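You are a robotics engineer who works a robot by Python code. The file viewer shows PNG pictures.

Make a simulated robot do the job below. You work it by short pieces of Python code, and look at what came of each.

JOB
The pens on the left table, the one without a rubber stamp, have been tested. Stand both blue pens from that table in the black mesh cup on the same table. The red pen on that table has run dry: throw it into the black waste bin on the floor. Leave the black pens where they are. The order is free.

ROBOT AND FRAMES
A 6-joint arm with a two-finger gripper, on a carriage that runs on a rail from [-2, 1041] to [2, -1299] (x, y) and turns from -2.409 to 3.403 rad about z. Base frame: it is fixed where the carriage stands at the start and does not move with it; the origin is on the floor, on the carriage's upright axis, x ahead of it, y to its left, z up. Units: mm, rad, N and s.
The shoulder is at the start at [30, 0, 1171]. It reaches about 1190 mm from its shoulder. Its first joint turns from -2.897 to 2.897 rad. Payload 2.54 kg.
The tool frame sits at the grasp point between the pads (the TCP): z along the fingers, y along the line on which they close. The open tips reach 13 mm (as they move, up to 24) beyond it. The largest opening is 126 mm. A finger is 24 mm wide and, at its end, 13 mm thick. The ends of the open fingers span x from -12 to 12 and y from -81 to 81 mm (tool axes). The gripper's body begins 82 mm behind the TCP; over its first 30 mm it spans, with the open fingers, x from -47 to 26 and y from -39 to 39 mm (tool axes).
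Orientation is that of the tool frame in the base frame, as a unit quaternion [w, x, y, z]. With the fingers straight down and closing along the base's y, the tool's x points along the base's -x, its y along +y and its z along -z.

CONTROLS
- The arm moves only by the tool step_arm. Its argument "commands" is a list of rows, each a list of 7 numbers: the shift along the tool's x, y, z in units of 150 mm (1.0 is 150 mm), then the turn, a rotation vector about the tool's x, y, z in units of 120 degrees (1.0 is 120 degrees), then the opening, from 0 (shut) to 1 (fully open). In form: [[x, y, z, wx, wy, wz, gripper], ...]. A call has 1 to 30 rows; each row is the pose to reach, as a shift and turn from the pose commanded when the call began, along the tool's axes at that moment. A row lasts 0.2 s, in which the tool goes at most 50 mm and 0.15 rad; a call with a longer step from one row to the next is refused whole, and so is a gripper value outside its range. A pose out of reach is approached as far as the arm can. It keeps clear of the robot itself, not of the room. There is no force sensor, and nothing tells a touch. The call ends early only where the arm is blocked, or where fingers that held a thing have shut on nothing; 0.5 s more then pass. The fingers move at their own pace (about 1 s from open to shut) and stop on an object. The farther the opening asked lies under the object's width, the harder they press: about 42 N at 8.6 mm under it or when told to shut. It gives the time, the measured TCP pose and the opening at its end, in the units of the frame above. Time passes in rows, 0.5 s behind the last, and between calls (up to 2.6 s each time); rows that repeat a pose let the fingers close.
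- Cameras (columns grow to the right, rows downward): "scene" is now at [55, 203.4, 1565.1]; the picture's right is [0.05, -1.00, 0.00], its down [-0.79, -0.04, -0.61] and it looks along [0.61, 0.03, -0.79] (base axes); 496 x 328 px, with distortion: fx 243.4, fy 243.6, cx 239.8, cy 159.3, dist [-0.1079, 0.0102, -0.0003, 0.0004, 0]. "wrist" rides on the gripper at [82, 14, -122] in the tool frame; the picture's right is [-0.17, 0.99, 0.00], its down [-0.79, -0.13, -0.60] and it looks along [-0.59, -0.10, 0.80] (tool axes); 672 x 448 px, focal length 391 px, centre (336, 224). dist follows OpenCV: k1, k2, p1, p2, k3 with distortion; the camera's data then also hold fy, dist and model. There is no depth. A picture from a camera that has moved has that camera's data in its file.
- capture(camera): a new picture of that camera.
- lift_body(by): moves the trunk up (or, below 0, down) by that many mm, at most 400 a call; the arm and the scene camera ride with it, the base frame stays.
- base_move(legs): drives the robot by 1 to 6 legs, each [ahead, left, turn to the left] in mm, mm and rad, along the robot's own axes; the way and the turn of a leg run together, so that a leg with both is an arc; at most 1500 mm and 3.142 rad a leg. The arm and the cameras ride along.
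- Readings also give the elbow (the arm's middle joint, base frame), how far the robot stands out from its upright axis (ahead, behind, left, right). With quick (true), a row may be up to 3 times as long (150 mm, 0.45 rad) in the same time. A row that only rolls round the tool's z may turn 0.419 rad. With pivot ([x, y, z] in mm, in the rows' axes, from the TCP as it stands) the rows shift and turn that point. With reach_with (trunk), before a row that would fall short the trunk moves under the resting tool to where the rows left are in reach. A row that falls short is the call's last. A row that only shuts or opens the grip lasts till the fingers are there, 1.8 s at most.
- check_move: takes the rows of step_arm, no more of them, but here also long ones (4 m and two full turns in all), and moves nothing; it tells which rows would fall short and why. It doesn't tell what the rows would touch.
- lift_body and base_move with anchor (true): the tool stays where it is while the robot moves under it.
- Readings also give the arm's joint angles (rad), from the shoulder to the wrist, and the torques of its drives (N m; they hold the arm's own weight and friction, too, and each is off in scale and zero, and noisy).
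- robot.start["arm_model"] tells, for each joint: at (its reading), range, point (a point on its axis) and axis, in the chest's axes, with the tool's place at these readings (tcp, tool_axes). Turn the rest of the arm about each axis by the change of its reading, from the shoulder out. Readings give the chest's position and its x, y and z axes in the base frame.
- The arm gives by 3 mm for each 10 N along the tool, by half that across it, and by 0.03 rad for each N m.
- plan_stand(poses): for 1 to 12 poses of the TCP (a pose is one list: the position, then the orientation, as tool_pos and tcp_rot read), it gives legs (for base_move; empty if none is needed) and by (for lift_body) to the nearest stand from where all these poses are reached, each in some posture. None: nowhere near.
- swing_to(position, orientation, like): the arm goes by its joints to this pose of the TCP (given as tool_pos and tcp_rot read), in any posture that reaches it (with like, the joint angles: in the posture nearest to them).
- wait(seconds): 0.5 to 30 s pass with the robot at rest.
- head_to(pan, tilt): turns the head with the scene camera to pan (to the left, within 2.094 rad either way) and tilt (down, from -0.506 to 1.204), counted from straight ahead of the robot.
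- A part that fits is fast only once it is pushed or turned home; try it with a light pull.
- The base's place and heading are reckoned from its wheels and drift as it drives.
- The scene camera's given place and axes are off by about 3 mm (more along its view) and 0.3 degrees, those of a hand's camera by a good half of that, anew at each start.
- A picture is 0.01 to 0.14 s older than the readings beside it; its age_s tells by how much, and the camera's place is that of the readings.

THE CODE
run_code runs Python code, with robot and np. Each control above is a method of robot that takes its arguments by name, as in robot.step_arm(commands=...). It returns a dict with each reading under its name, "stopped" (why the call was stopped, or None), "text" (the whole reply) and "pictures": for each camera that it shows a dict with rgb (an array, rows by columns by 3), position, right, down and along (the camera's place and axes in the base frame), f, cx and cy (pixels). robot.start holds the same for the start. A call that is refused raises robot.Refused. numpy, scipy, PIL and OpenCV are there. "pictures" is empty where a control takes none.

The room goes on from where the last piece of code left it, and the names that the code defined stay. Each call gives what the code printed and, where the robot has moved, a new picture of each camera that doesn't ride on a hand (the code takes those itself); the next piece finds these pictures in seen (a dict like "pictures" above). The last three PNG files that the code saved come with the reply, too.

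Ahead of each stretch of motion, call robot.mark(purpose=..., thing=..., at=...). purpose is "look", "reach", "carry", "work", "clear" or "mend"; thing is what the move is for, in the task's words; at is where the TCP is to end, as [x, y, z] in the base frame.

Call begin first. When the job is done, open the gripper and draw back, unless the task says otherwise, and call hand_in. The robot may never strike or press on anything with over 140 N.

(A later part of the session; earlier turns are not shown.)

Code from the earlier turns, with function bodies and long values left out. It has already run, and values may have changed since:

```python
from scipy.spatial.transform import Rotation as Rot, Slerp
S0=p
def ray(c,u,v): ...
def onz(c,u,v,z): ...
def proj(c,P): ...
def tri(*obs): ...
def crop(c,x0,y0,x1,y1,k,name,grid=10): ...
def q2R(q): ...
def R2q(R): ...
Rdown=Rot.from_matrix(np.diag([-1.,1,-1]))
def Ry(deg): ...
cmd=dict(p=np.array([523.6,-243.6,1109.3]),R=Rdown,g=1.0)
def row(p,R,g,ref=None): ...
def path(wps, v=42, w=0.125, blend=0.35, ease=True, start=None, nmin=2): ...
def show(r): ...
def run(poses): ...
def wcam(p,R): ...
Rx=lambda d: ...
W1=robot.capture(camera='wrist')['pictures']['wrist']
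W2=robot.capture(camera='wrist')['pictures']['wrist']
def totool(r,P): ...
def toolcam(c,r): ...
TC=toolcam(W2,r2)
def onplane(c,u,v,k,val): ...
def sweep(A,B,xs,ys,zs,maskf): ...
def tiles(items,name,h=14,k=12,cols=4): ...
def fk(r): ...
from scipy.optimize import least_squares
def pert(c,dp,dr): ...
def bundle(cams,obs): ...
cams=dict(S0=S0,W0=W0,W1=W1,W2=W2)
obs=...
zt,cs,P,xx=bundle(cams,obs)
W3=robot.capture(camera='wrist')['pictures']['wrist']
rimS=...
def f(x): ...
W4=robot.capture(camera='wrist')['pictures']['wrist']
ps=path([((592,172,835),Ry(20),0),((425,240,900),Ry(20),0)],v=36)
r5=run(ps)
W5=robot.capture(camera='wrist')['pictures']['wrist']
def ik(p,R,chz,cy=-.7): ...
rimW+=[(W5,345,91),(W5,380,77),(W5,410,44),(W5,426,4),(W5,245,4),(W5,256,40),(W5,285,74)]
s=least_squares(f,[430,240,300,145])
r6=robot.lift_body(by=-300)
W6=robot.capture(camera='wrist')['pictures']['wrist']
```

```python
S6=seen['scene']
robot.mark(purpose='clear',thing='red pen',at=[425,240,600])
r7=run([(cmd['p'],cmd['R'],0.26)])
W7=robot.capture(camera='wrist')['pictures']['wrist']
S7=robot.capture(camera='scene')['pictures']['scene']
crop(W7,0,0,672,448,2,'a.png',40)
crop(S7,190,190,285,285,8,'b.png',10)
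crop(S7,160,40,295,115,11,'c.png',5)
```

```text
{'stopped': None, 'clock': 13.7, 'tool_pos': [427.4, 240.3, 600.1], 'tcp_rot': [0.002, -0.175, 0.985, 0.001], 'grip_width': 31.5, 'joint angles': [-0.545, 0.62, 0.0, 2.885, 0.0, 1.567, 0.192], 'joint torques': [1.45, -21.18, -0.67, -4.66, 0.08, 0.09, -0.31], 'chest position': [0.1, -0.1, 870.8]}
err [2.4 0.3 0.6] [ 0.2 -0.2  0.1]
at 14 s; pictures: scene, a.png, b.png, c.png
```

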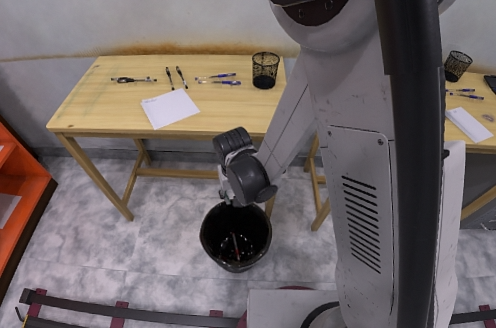

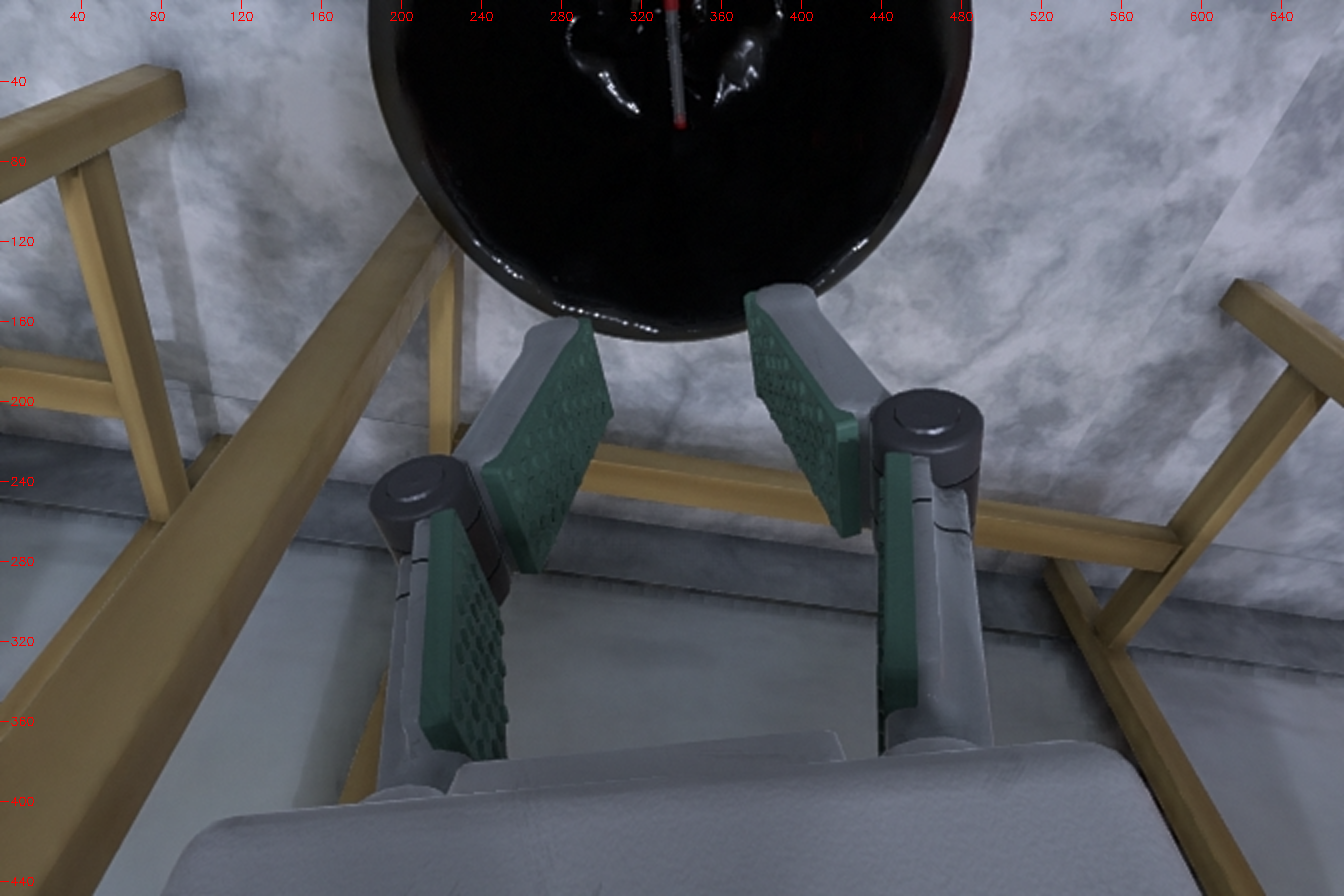

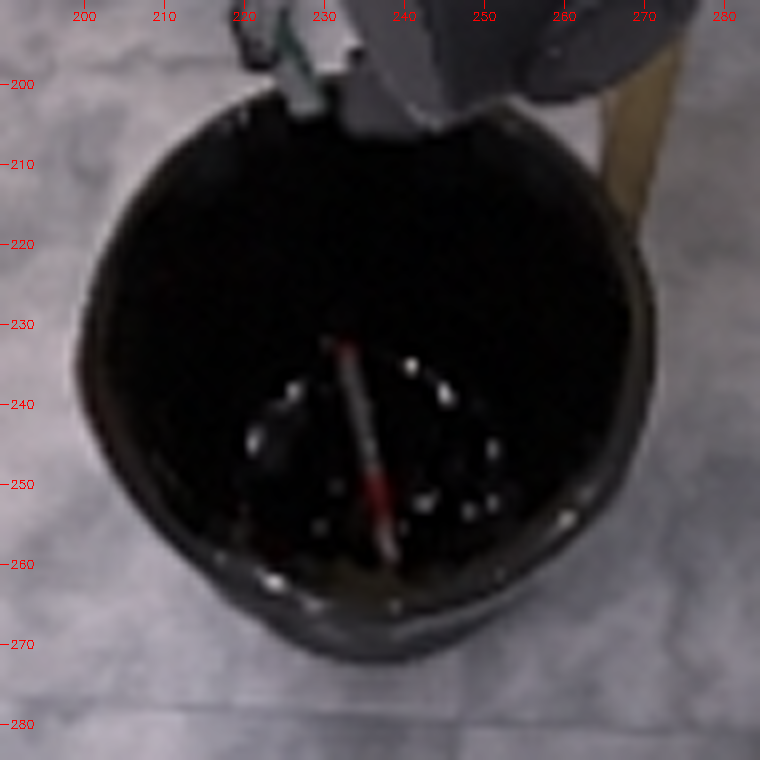

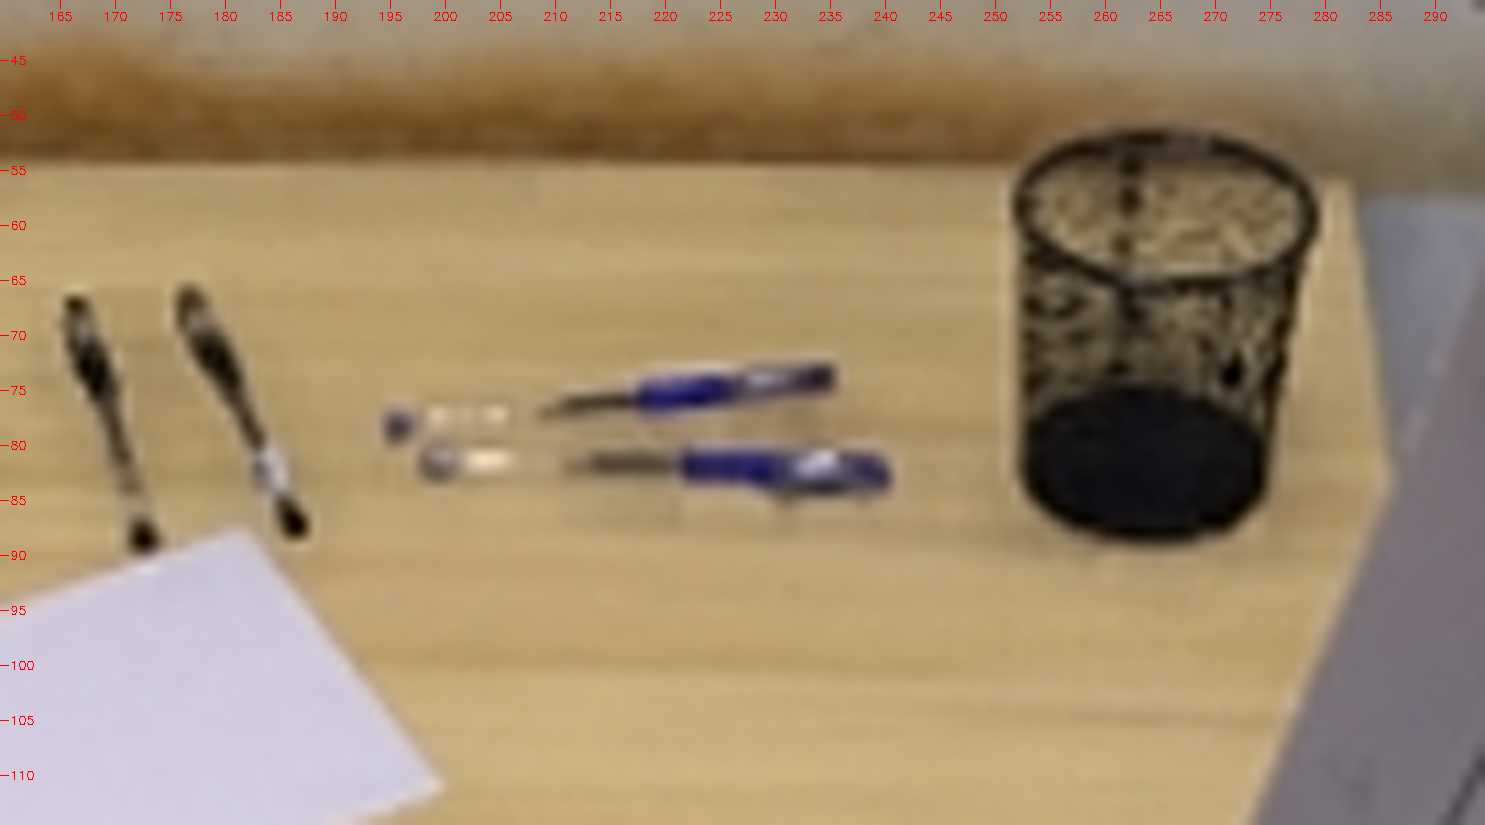

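```python
cams.update(S7=S7,W3=W3,W5=W5)
O={o[0]:o[4] for o in obs}
O['paper'].update(S7=(200,111.2),W5=(411.3,308.7),W3=(659,298))
O['paper2'].update(S7=(181.8,87.3),W3=(648.7,424))
O['k'].update(S7=(172.5,88.5));O['k2'].update(S7=(186.2,87.2),W3=(633.3,424.7))
O['red tail'].update(W3=(361.3,317));O['grip end'].update(W3=(337.5,193))
O['corner'].update(W3=(95.5,44),W5=(117.5,204.5))
O['b2 cap'].update(S7=(240.5,83));O['b1 cap'].update(S7=(234.3,73.8));O['b2 grip'].update(S7=(221.3,81.8));O['b1 grip'].update(S7=(217.3,75.8));O['cup'].update(S7=(263.6,81.6))
obs+=[('b1 tail',4.5,.5,.5,dict(S0=(204.4,135),S7=(195.6,78.3))),('b2 tail',4.5,.5,.5,dict(S0=(207.4,138.6),S7=(199.1,81.6)))]
zt,cs,P,xx=bundle(cams,obs)
rim=[('S7',265,52.3),('S7',252.4,58),('S7',278.6,59),('S7',265,65.7),('S7',256,63.7),('S7',275,63.8),('S7',257,53.8),('S7',274,54.2),('S0',259.7,116.8),('S0',249.5,124),('S0',270,124.5),('S0',260,131.2),('W1',237.7,366),('W1',286,339.5),('W1',337.7,368),('W1',250,348.3),('W1',322,348.5),('W1',241.5,378),('W0',651,240),('W0',666,215.5),('W0',668,254.5)]
s=least_squares(lambda x:[np.linalg.norm(onz(cs[k],u,v,x[2])[:2]-x[:2])-x[3] for k,u,v in rim],[800,155,850,44]);print('rim',s.x,s.fun)
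base=[('W1',296,263.7),('W1',334.7,292),('W1',260,285),('W1',275,268.5),('W1',322,271),('W1',298,320),('S7',264,89),('S7',252.3,82),('S7',274.8,82.5)]
s2=least_squares(lambda x:[np.linalg.norm(onz(cs[k],u,v,zt+1)[:2]-x[:2])-x[2] for k,u,v in base],[800,155,44]);print('base',s2.x,s2.fun)
crop(S0,400,25,496,150,8,'a.png',10)
```

```text
zt 750.0 +- 2.5 cost 14.9 mounts [-0.2  0.2 -0.1  0.2 -0.3 -0.7  0.   0.4  0.3 -0.7 -0.3  0.1]
paper [638.  358.6 750.3]
paper2 [762.9 443.2 750.8]
k [750.  472.1 754.4]
k2 [759.2 425.4 754.4]
corner [561.1  76.1 747.6]
red tail [677.6 200.4 754.7]
grip end [599.7 171.9 757.2]
b2 cap [788.5 235.9 755.7]
b1 cap [844.5 260.6 755.7]
b2 grip [792.9 304.5 755. ]
b1 grip [830.4 323.2 755. ]
cup [801.2 154.7 753.6]
rp1 [ 777.8 -419.6  761.9]
rp2 [ 806.7 -442.   750.8]
rp3 [ 593.2 -624.   751.3]
b1 tail [813.1 401.1 754.5]
b2 tail [792.1 384.7 754.5]
rim [804.6 154.6 842.5  43.2] [-0.9 -0.2  0.6  1.   2.5 -0.1 -2.1  0.1  1.4 -0.   0.3 -0.5  0.8 -0.9
  0.1 -0.6 -0.4  1.7 -1.7 -1.5  0.5]
base [805.5 154.9  41.5] [ 1.  -1.2 -1.5 -0.3  1.   2.2  1.2 -1.7 -0.6]
at 14 s; pictures: a.png
```

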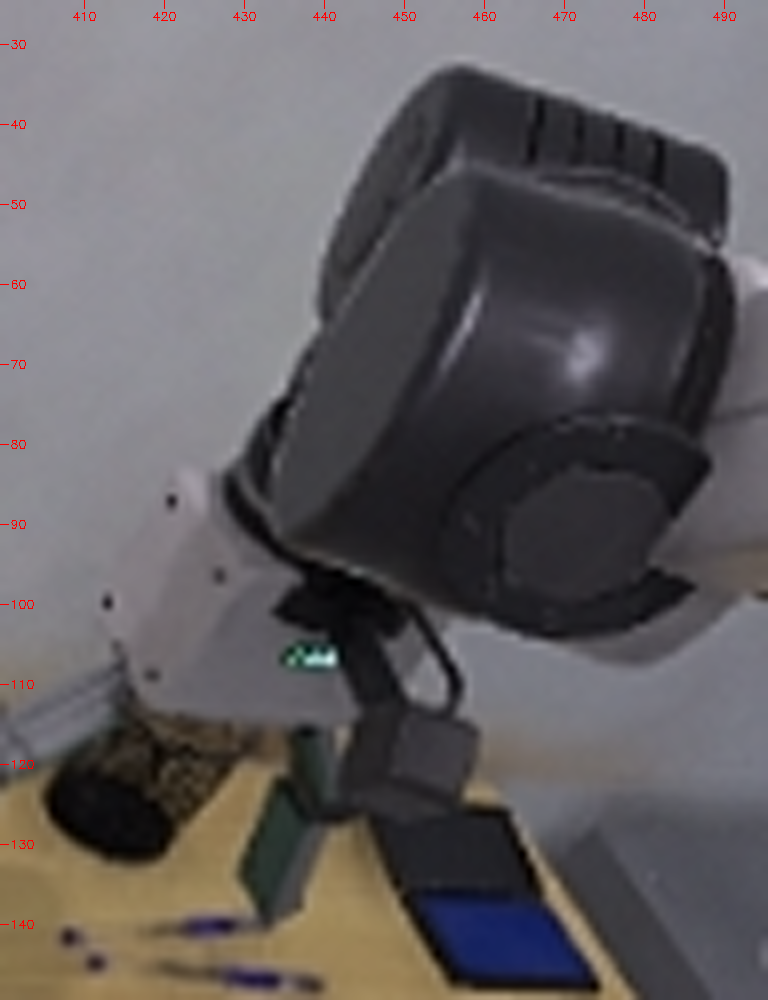

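```python
cmd['p']=cmd['p']+[1.0,0.5,0]   # the chest shifted a little with the trunk
robot.mark(purpose='reach',thing='near blue pen',at=[793,295,775])
ps=path([((440,243,870),Ry(42),.26),((740,288,865),Ry(88),.23),((792.5,295,822),Ry(90.5),.22)],v=42,blend=.4)
print(len(ps),[a[0].round().tolist() for a in ps])
t=robot.check_move(commands=[row(*a) for a in ps])['text'];print(t)
if 'every row' in t:
    r8=run(ps)
    W8=robot.capture(camera='wrist')['pictures']['wrist']
    crop(W8,0,0,672,448,2,'a.png',40)
    crop(W8,200,0,450,330,4,'b.png',10)
```

```text
17 [[427.0, 241.0, 620.0], [429.0, 241.0, 660.0], [431.0, 241.0, 700.0], [433.0, 242.0, 741.0], [436.0, 242.0, 780.0], [445.0, 244.0, 813.0], [461.0, 246.0, 838.0], [484.0, 250.0, 856.0], [515.0, 254.0, 866.0], [552.0, 260.0, 868.0], [592.0, 266.0, 867.0], [632.0, 272.0, 867.0], [672.0, 278.0, 866.0], [712.0, 284.0, 865.0], [748.0, 289.0, 856.0], [780.0, 293.0, 832.0], [792.0, 295.0, 822.0]]
every row is in reach
{'stopped': None, 'clock': 18.2, 'tool_pos': [793.5, 296.3, 822.2], 'tcp_rot': [0.001, 0.71, -0.704, 0.0], 'grip_width': 28.1, 'joint angles': [-0.37, 0.81, 0.0, 1.866, 0.0, 1.573, -1.21], 'joint torques': [1.51, -36.09, 0.17, -14.64, -0.05, 0.11, -0.21], 'chest position': [0.1, -0.1, 870.7]}
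err [1.  1.3 0.2] [-0.1  0.1 -0. ]
at 18 s; pictures: scene, a.png, b.png
```

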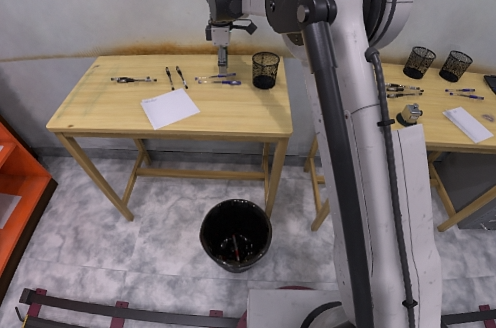

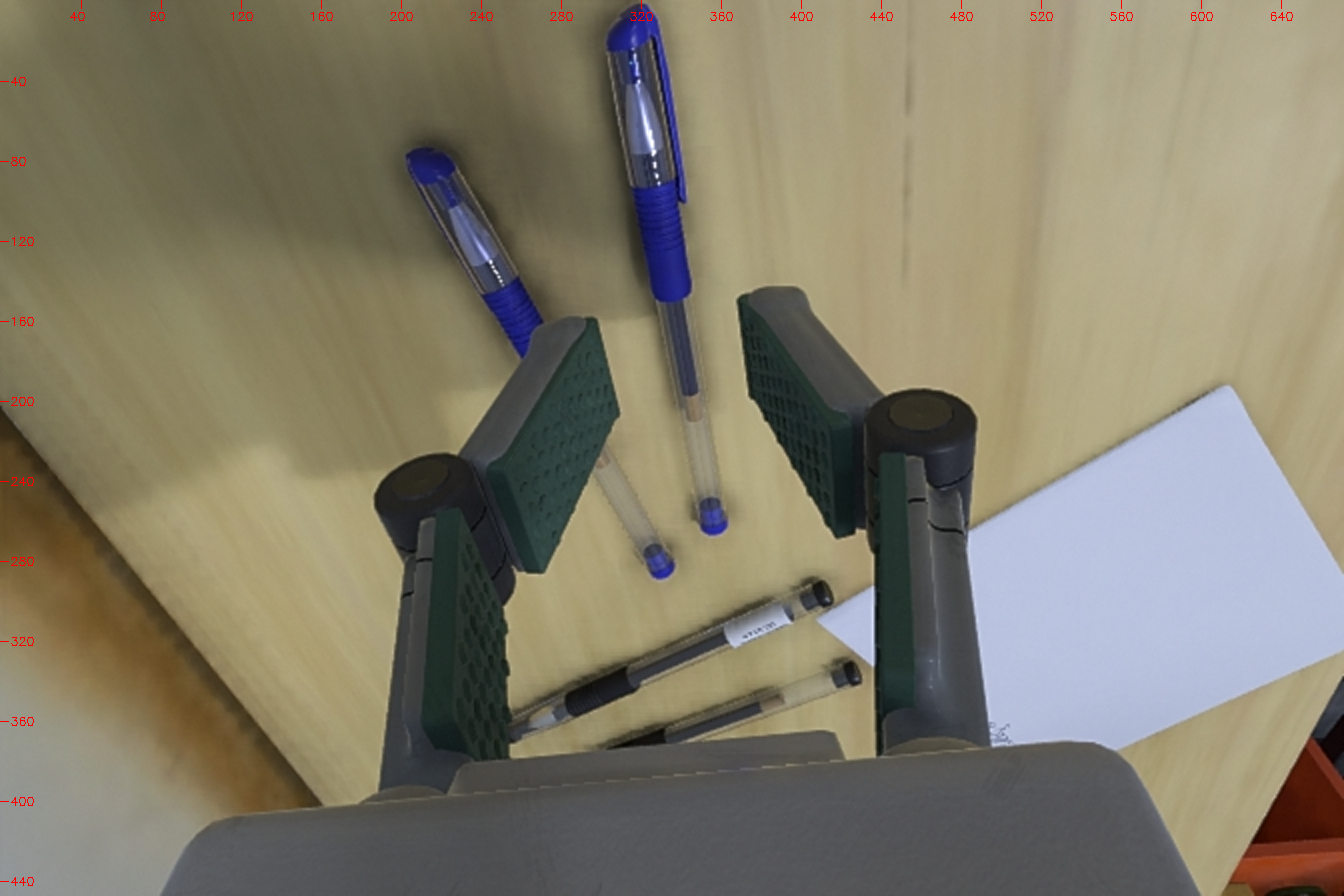

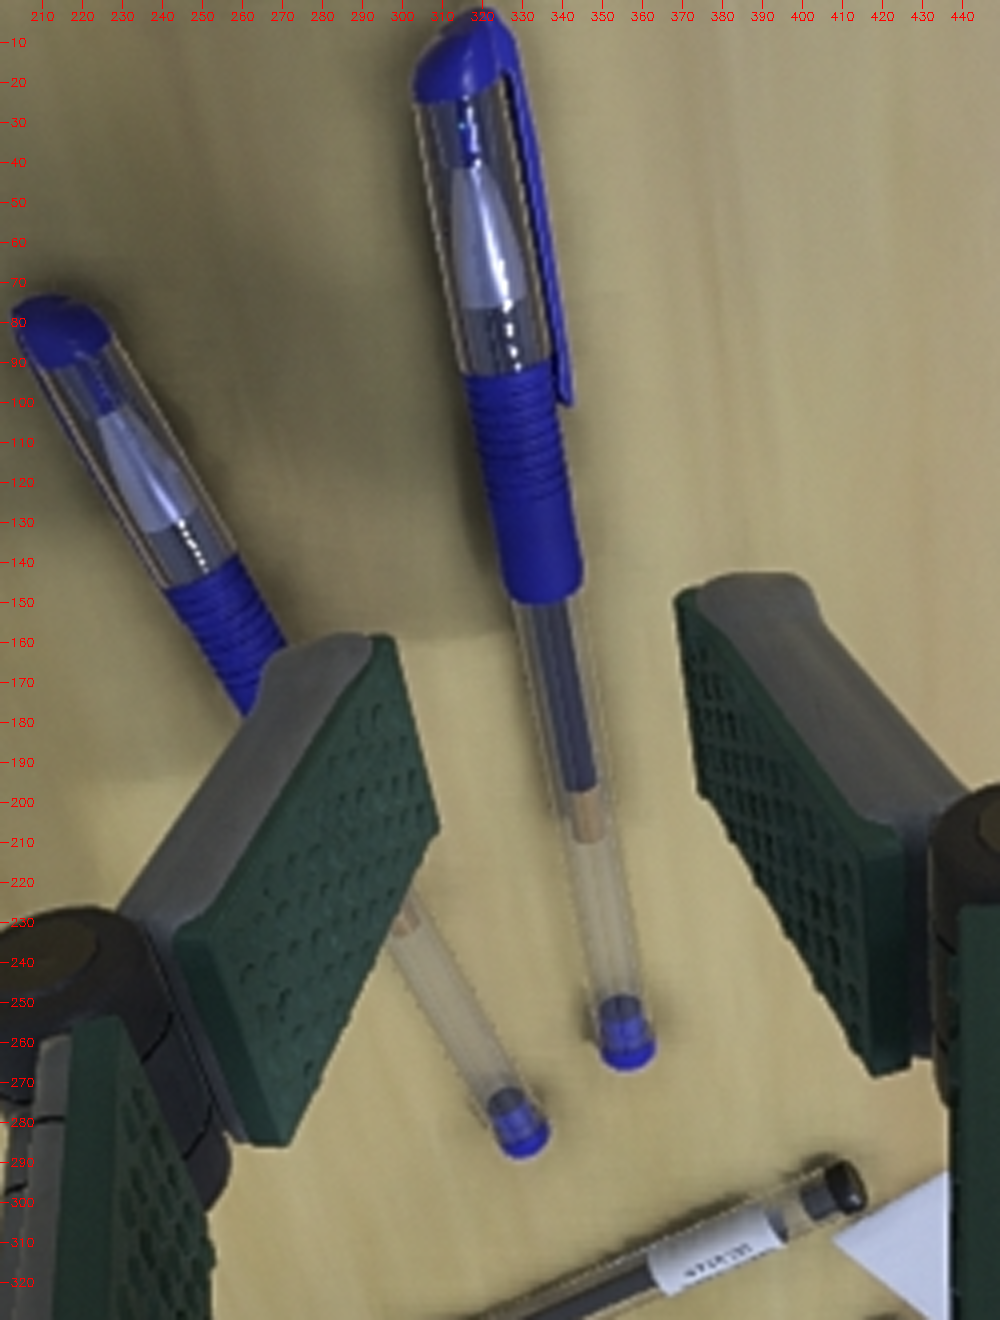

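```python
cams.update(W8=W8)
O={o[0]:o[4] for o in obs}
O['paper'].update(W8=(613.5,191.5));O['paper2'].update(W8=(407.3,309.3));O['k2'].update(W8=(410,296));O['k'].update(W8=(425,335.5))
O['b2 cap'].update(W8=(320,1.5));O['b1 cap'].update(W8=(214.5,81));O['b2 grip'].update(W8=(335.5,148));O['b1 tail'].update(W8=(330,282.7));O['b2 tail'].update(W8=(356.2,261))
zt,cs,P,xx=bundle(cams,obs)
for n,uv in dict(cap=(314.5,22),g0=(326.8,91),clip=(341,101),g1=(335.5,147),tail=(356.2,261),Bcap=(217,86),Bg0=(250,143),Btail=(330,282.7)).items():
    print(n,onz(W8,*uv,755),onz(cs['W8'],*uv,755),onplane(TC,*uv,2,822.2-755))
print('red held',onplane(TC,328.5,128,2,20),onplane(TC,362.3,317.5,2,20))
s=least_squares(lambda x:[np.linalg.norm(onz(cs[k],u,v,x[2])[:2]-x[:2])-x[3] for k,u,v in rim],[800,155,850,44]);print('rim',s.x)
```

```text
zt 750.1 +- 2.3 cost 20.0 mounts [ 0.2  0.  -0.3  0.1 -0.4 -1.   0.   0.5  0.1 -0.7 -0.5 -0.1]
paper [637.2 358.8 750.9]
paper2 [761.4 443.  751.6]
k [749.4 472.7 754.4]
k2 [758.9 426.3 754.4]
corner [560.7  76.6 747.7]
red tail [677.2 201.  754.8]
grip end [599.2 172.5 757.4]
b2 cap [789.1 236.3 755.2]
b1 cap [844.9 261.2 755.4]
b2 grip [793.3 305.  754.7]
b1 grip [830.2 323.8 755.1]
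cup [800.8 155.2 753.8]
rp1 [ 777.6 -419.1  762.2]
rp2 [ 806.7 -441.5  751. ]
rp3 [ 593.  -623.2  752.1]
b1 tail [812.8 403.8 754.7]
b2 tail [792.5 386.8 754.6]
cap [792.9 244.3 755. ] [793.  243.6 755. ] [53.6 -0.6 67.2]
g0 [792.7 274.9 755. ] [792.8 274.3 755. ] [23.5 -0.7 67.2]
clip [786.6 280.9 755. ] [786.7 280.2 755. ] [17.6  5.2 67.2]
g1 [793.2 304.9 755. ] [793.2 304.2 755. ] [-5.8 -1.4 67.2]
tail [792.7 387.4 755. ] [792.5 386.6 755. ] [-86.5  -1.5  67.2]
Bcap [844.6 264.2 755. ] [844.7 263.7 755. ] [ 34.4 -51.6  67.2]
Bg0 [837.4 295.4 755. ] [837.4 294.9 755. ] [  3.7 -44.7  67.2]
Btail [813.  404.4 755. ] [812.7 403.7 755. ] [-102.9  -21.5   67.2]
red held [24.5  1.1 20. ] [-85.4   0.1  20. ]
rim [804.1 155.2 842.8  43.2]
at 18 s; pictures: none, as the robot has not moved
```

```python
robot.mark(purpose='reach',thing='near blue pen',at=[793,294,775])
ps=path([((793,294,775),Ry(90.3),.22)],v=18)
r9=run(ps+[(ps[-1][0],ps[-1][1],0)])
W9=robot.capture(camera='wrist')['pictures']['wrist']
crop(W9,0,0,672,448,2,'a.png',40)
```

```text
{'stopped': None, 'clock': 20.0, 'tool_pos': [793.5, 295.2, 776.1], 'tcp_rot': [-0.001, 0.71, -0.704, 0.001], 'grip_width': 8.7, 'joint angles': [-0.368, 0.848, 0.0, 1.953, 0.0, 1.569, -1.211], 'joint torques': [1.67, -35.37, -0.74, -14.05, -0.1, 0.13, -0.15], 'chest position': [0.1, -0.1, 870.7]}
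err [0.5 1.2 1.1] [ 0.  -0.2  0.2]
at 20 s; pictures: scene, a.png
```

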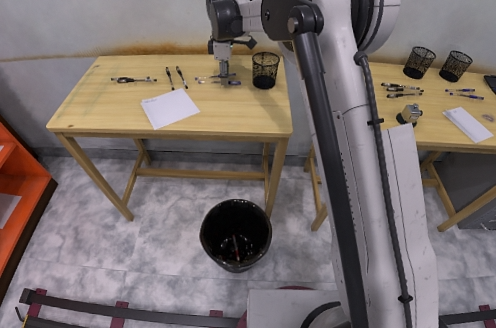

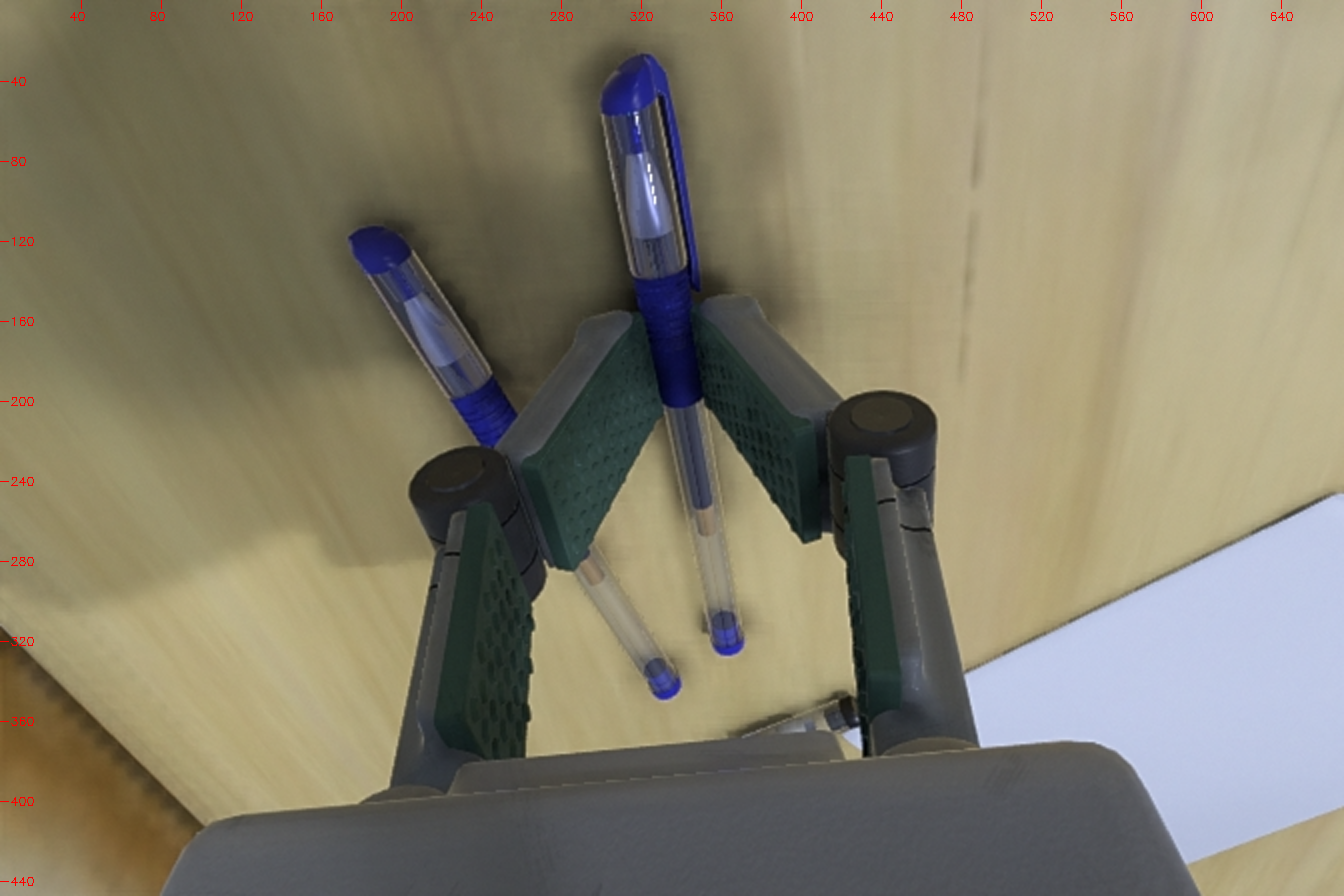

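```python
print(onplane(TC,363.5,322,2,20.5),onplane(TC,440,206,0,15),onplane(TC,229,235,0,15))
CUP=np.array([804,155,0.]);Z=np.array([0,0,1.])
Rz=lambda d:Rot.from_euler('z',d,degrees=True)
tailT=np.array([-93,0,20.5])
def rel(h,s,z,tilt=72,yaw=20):
    R=Rz(yaw)*Rx(-tilt)*Ry(90);t=CUP+Rz(yaw).apply([s,-h,z]);return t-R.apply(tailT),R
def box(x,y,z,st=3): return np.stack(np.meshgrid(*[np.linspace(a,b,max(2,int((b-a)/st)+1)) for a,b in (x,y,z)]),-1).reshape(-1,3)
def hand(g):
    o=g/2;F=np.vstack([box((-12,12),(o,o+13),(0,24)),box((-12,12),(o,o+20),(-18,0)),box((-15,15),(o+8,o+30),(-36,-14)),box((-13,13),(o+6,o+30),(-82,-36))])
    return np.vstack([F,F*[1,-1,1],box((-47,26),(-39,39),(-112,-82),6),box((-55,55),(-60,60),(-170,-112),8),box((60,105),(-8,36),(-148,-102),6)])
def cupdist(P):
    r=np.hypot(*(P[:,:2]-CUP[:2]).T);return np.hypot(np.abs(r-np.interp(P[:,2],[750,843],[40,43])),np.maximum(P[:,2]-843,0)).min()-2
penT=np.linspace(tailT,[57,0,20.5],51)
def clear(ps,pen=True,g=None):
    for p_,R_,g_ in ps:
        H=p_+R_.apply(hand(g or max(9,126*g_)));Q=p_+R_.apply(penT)
        print(p_,'hand-cup %.0f hand z %.0f'%(cupdist(H),H[:,2].min()),('pen-cup %.0f'%(cupdist(Q)-5),Q[0]) if pen else '',ik(p_,R_,870.7,0))
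pA,RA=rel(-10,0,868)
Rm=Rz(14)*Rx(-50)*Ry(90)
ps=path([((793,292,835),Ry(90.3),0),(np.array([798,228,876])-Rm.apply(tailT),Rm,0),(pA,RA,0)],v=36,w=.13,blend=.45)
clear(ps);clear([(*rel(-17,0,z),0) for z in (770,765,760)])
t=robot.check_move(commands=[row(*a) for a in ps+[(*rel(-17,0,762),0)]])['text'];print(t)
```

```text
[-89.8   0.2  20.5] [ 15.   32.8 -26.7] [ 15.  -30.6 -27. ]
[793.  293.4 792.6] hand-cup 50 hand z 769 ('pen-cup 34', array([792.5, 386.4, 772.1])) [-0.37, 0.83, 1.93, 0.0, 1.57, -1.21]
[793.2 290.8 826.1] hand-cup 76 hand z 802 ('pen-cup 30', array([792.5, 383.5, 804.4])) [-0.37, 0.81, 1.86, -0.01, 1.57, -1.21]
[794.8 279.9 849.2] hand-cup 66 hand z 824 ('pen-cup 17', array([792.3, 370.4, 819.6])) [-0.38, 0.8, 1.82, -0.1, 1.59, -1.22]
[797.  264.9 866.9] hand-cup 48 hand z 840 ('pen-cup 11', array([792.2, 351. , 826.5])) [-0.39, 0.79, 1.78, -0.22, 1.62, -1.24]
[799.2 249.8 884.6] hand-cup 38 hand z 858 ('pen-cup 29', array([792.5, 330.1, 833.9])) [-0.41, 0.79, 1.76, -0.34, 1.65, -1.27]
[801.4 234.7 902.3] hand-cup 43 hand z 875 ('pen-cup 42', array([793.1, 308. , 842.1])) [-0.42, 0.79, 1.75, -0.46, 1.68, -1.3]
[803.6 219.6 920. ] hand-cup 51 hand z 893 ('pen-cup 49', array([794.2, 284.7, 851.1])) [-0.44, 0.79, 1.74, -0.58, 1.7, -1.33]
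[805.8 204.6 937.7] hand-cup 66 hand z 911 ('pen-cup 48', array([795.6, 260.4, 861.2])) [-0.45, 0.79, 1.74, -0.7, 1.72, -1.38]
[807.2 190.7 951.6] hand-cup 82 hand z 927 ('pen-cup 39', array([796.9, 236.5, 868.8])) [-0.46, 0.78, 1.77, -0.83, 1.73, -1.42]
[807.2 178.9 959.6] hand-cup 92 hand z 936 ('pen-cup 26', array([798. , 214.1, 871.6])) [-0.47, 0.77, 1.81, -0.95, 1.73, -1.45]
[805.9 169.  961.7] hand-cup 97 hand z 940 ('pen-cup 20', array([798.8, 193.3, 869.9])) [-0.48, 0.76, 1.87, -1.08, 1.72, -1.48]
[804.4 159.5 962.5] hand-cup 100 hand z 943 ('pen-cup 28', array([800. , 172.7, 868.3])) [-0.48, 0.76, 1.94, -1.2, 1.71, -1.52]
[803.7 155.7 962.8] hand-cup 100 hand z 943 ('pen-cup 34', array([800.6, 164.4, 868. ])) [-0.48, 0.76, 1.97, -1.25, 1.7, -1.53]
[801.3 162.3 864.8] hand-cup 10 hand z 845 ('pen-cup 17', array([798.2, 171. , 770. ])) [-0.49, 0.87, 2.14, -1.25, 1.71, -1.53]
[801.3 162.3 859.8] hand-cup 5 hand z 840 ('pen-cup 16', array([798.2, 171. , 765. ])) [-0.49, 0.87, 2.15, -1.25, 1.71, -1.53]
[801.3 162.3 854.8] hand-cup -0 hand z 835 ('pen-cup 16', array([798.2, 171. , 760. ])) [-0.49, 0.88, 2.16, -1.25, 1.71, -1.53]
every row is in reach
at 20 s; pictures: scene
```

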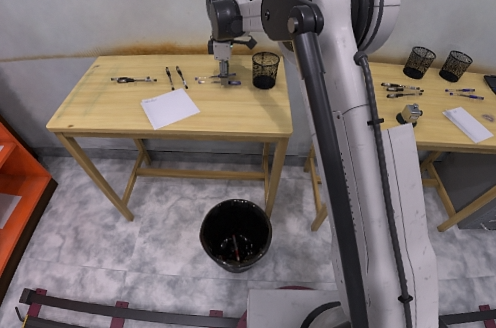

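```python
ps=path([((793,292,862),Ry(90.3),0),(np.array([798,228,880])-Rm.apply(tailT),Rm,0),(pA,RA,0)],v=36,w=.13,blend=.45)
print(min(cupdist(a[0]+a[1].apply(penT))-5 for a in ps))
robot.mark(purpose='carry',thing='near blue pen',at=rel(-17,0,766)[0].tolist())
r10=run(ps)
W10=robot.capture(camera='wrist')['pictures']['wrist']
S10=robot.capture(camera='scene')['pictures']['scene']
crop(W10,0,0,672,448,2,'a.png',40)
crop(S10,120,0,320,130,7,'b.png',10)
```

```text
21.337796677919396
{'stopped': None, 'clock': 23.2, 'tool_pos': [805.7, 157.4, 963.5], 'tcp_rot': [0.337, 0.662, -0.465, 0.481], 'grip_width': 8.7, 'joint angles': [-0.485, 0.761, 0.0, 1.965, -1.253, 1.702, -1.529], 'joint torques': [1.39, -33.84, -0.38, -13.62, -1.6, 0.21, -0.23], 'chest position': [0.1, -0.1, 870.7]}
err [2.  1.7 0.7] [ 0.1 -0.  -0.1]
at 23 s; pictures: scene, a.png, b.png
```

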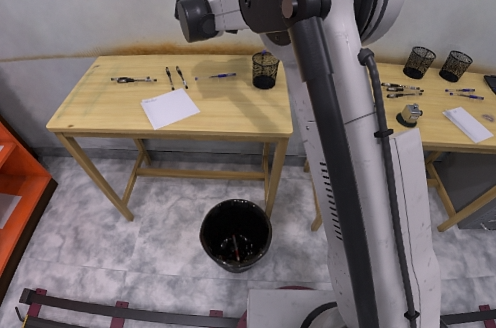

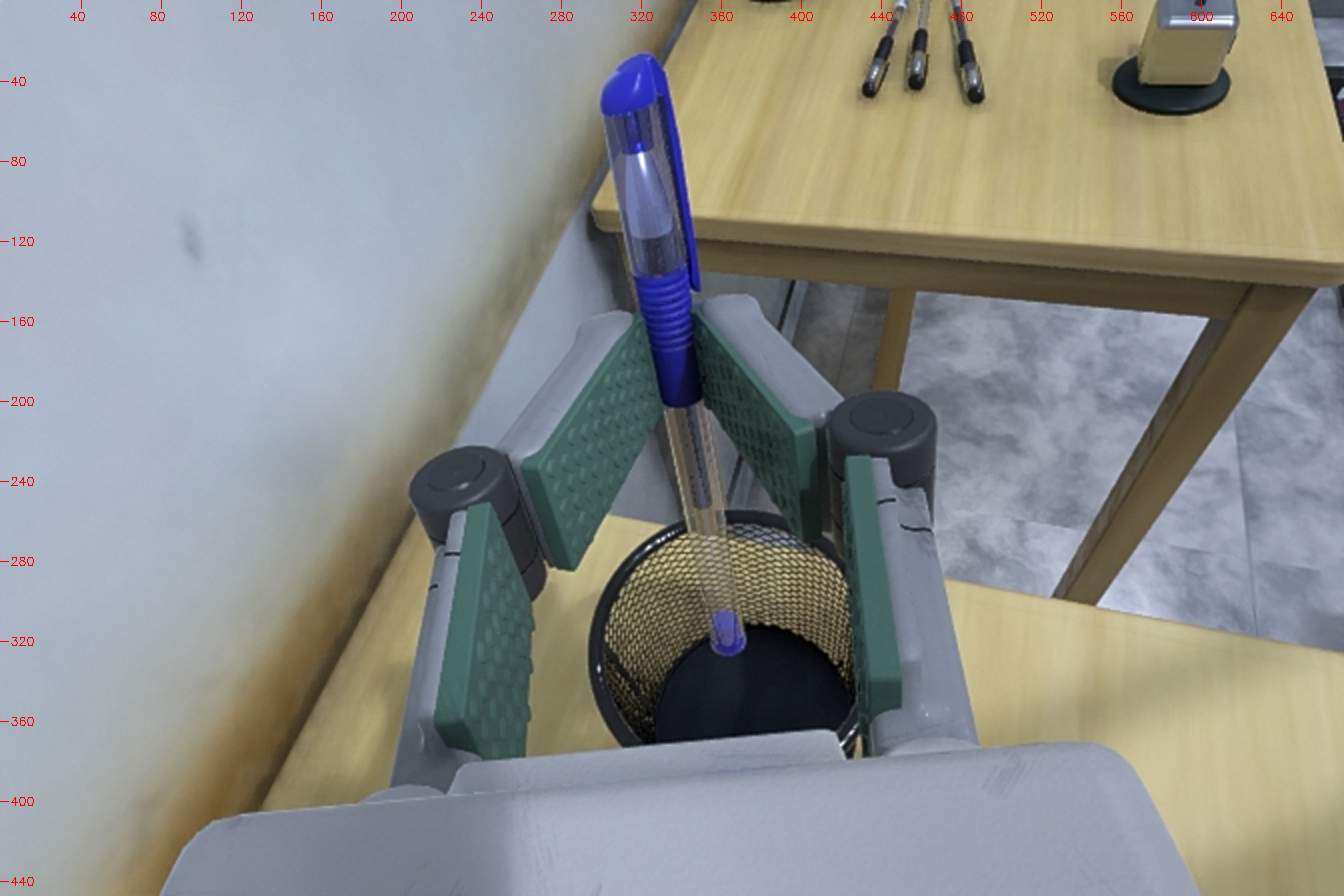

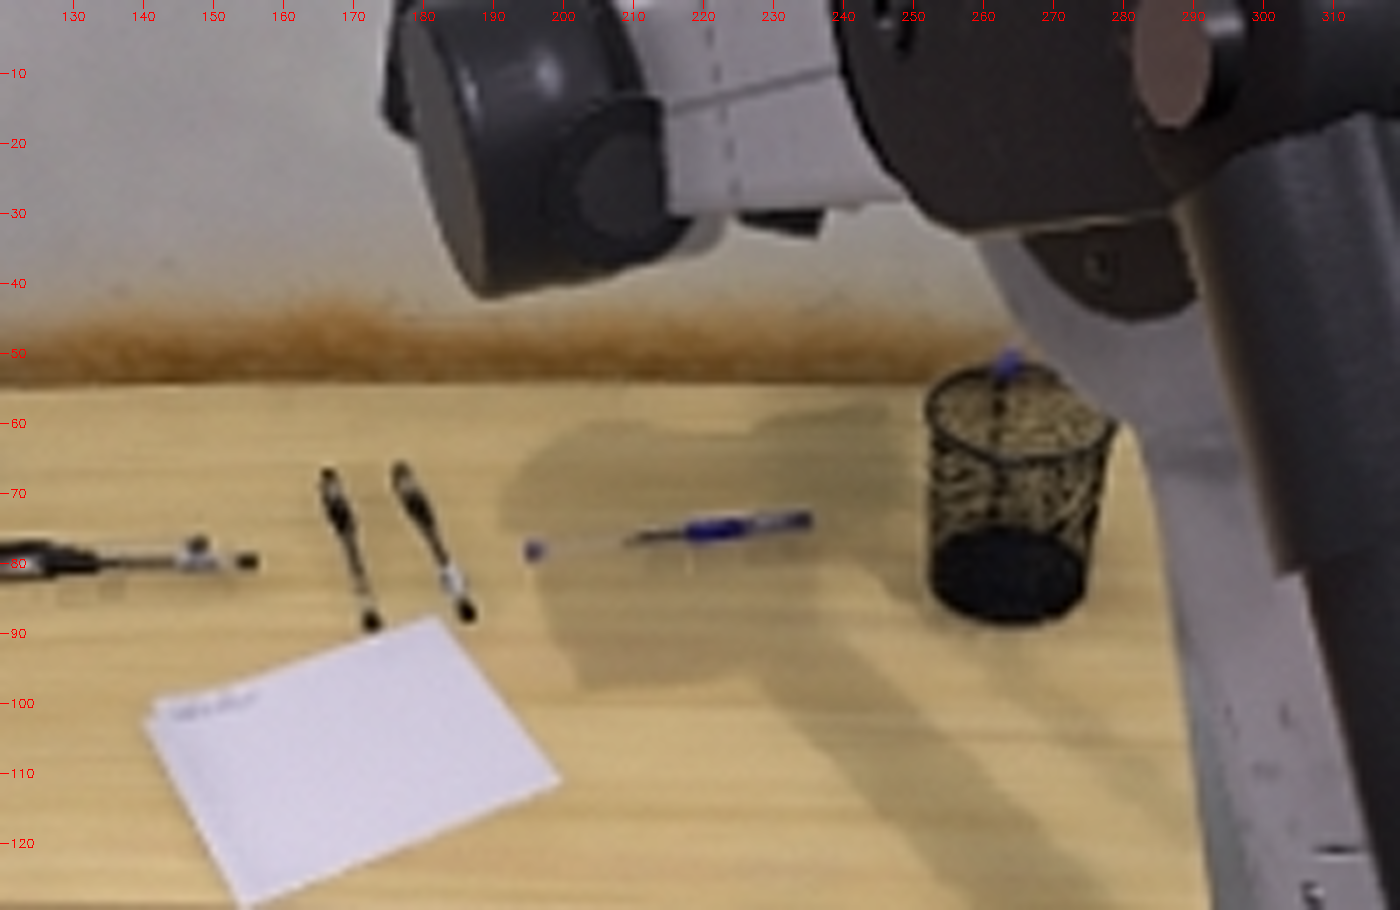

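```python
cs['W10']=W10
rim2=rim+[('W10',297.5,327),('W10',305,296),('W10',325,271.5),('W10',372,258),('W10',392,262),('W10',303,355),('W10',425,367)]
s=least_squares(lambda x:[np.linalg.norm(onz(cs[k],u,v,x[2])[:2]-x[:2])-x[3] for k,u,v in rim2],[800,155,850,44]);print('rim',s.x,s.fun)
print('tail',tri((W10,363.5,322),(S10,263.4,51.6)))
print('wrist',cmd['p']-cmd['R'].apply([0,0,236]),[onplane(S10,189,42,0,x) for x in (640,670,700,730)])
print([onplane(S10,215,35,0,x) for x in (640,670,700,730)])
```

```text
rim [804.7 154.8 842.7  43.6] [-1.6 -0.2 -0.2  0.8  2.6 -0.6 -2.4 -0.7  0.6  0.1 -0.5 -0.6  0.1 -0.9
  0.1 -1.  -0.3  0.9 -2.6 -1.6 -0.7  0.3  1.2  2.5  2.2  1.9  0.1  0.3]
tail (array([800.4, 163.7, 873.7]), [2.2, 2.2])
wrist [ 727.   366.6 1035.7] [array([640. , 356.8, 981. ]), array([670. , 364.6, 966.5]), array([700. , 372.5, 951.9]), array([730. , 380.4, 937.4])]
[array([640. , 290.2, 999.1]), array([670. , 294.7, 985.5]), array([700. , 299.1, 971.8]), array([730. , 303.6, 958.2])]
at 23 s; pictures: none, as the robot has not moved
```

```python
def hand(g):
    o=g/2;F=np.vstack([box((-12,12),(o,o+13),(0,24)),box((-12,12),(o,o+24),(-18,0)),box((-15,15),(o+15,o+38),(-36,-17)),box((-13,13),(o+10,o+36),(-82,-36))])
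    return np.vstack([F,F*[1,-1,1],box((-47,26),(-39,39),(-112,-82),6),box((-55,55),(-60,60),(-170,-112),8),box((60,105),(-8,36),(-148,-102),6)])
pB,RB=rel(-15,0,765)
clear([(pB,RB,0),(pB,RB,.22)])
robot.mark(purpose='carry',thing='near blue pen',at=pB.tolist())
r11=run(path([(pB,RB,0)],v=28))
W11=robot.capture(camera='wrist')['pictures']['wrist']
crop(W11,0,0,672,448,2,'a.png',40)
if r11['stopped'] is None and r11['grip_width']>6:
    robot.mark(purpose='clear',thing='near blue pen',at=pB.tolist())
    r12=run([(pB,RB,.22)])
    W12=robot.capture(camera='wrist')['pictures']['wrist']
    crop(W12,0,0,672,448,2,'b.png',40)
    S12=robot.capture(camera='scene')['pictures']['scene']
    crop(S12,120,0,320,130,7,'c.png',10)
```

```text
[802.  160.4 859.8] hand-cup 6 hand z 840 ('pen-cup 18', array([798.9, 169.1, 765. ])) [-0.49, 0.87, 2.15, -1.25, 1.7, -1.53]
[802.  160.4 859.8] hand-cup 5 hand z 840 ('pen-cup 18', array([798.9, 169.1, 765. ])) [-0.49, 0.87, 2.15, -1.25, 1.7, -1.53]
{'stopped': None, 'clock': 24.8, 'tool_pos': [801.8, 161.0, 858.2], 'tcp_rot': [0.338, 0.662, -0.465, 0.48], 'grip_width': 8.7, 'joint angles': [-0.489, 0.874, 0.0, 2.152, -1.251, 1.707, -1.527], 'joint torques': [1.85, -33.88, -0.36, -12.82, -1.46, 0.29, -0.25], 'chest position': [0.1, -0.1, 870.8]}
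err [-0.2  0.6 -1.6] [ 0.   0.1 -0.2]
{'stopped': None, 'clock': 25.6, 'tool_pos': [800.8, 160.1, 857.8], 'tcp_rot': [0.338, 0.662, -0.465, 0.48], 'grip_width': 26.7, 'joint angles': [-0.489, 0.874, 0.0, 2.15, -1.251, 1.707, -1.527], 'joint torques': [2.53, -34.11, -0.66, -12.52, -1.56, 0.24, -0.1], 'chest position': [0.1, -0.1, 870.7]}
err [-1.2 -0.3 -2. ] [ 0.   0.1 -0.2]
at 26 s; pictures: scene, a.png, b.png, c.png
```

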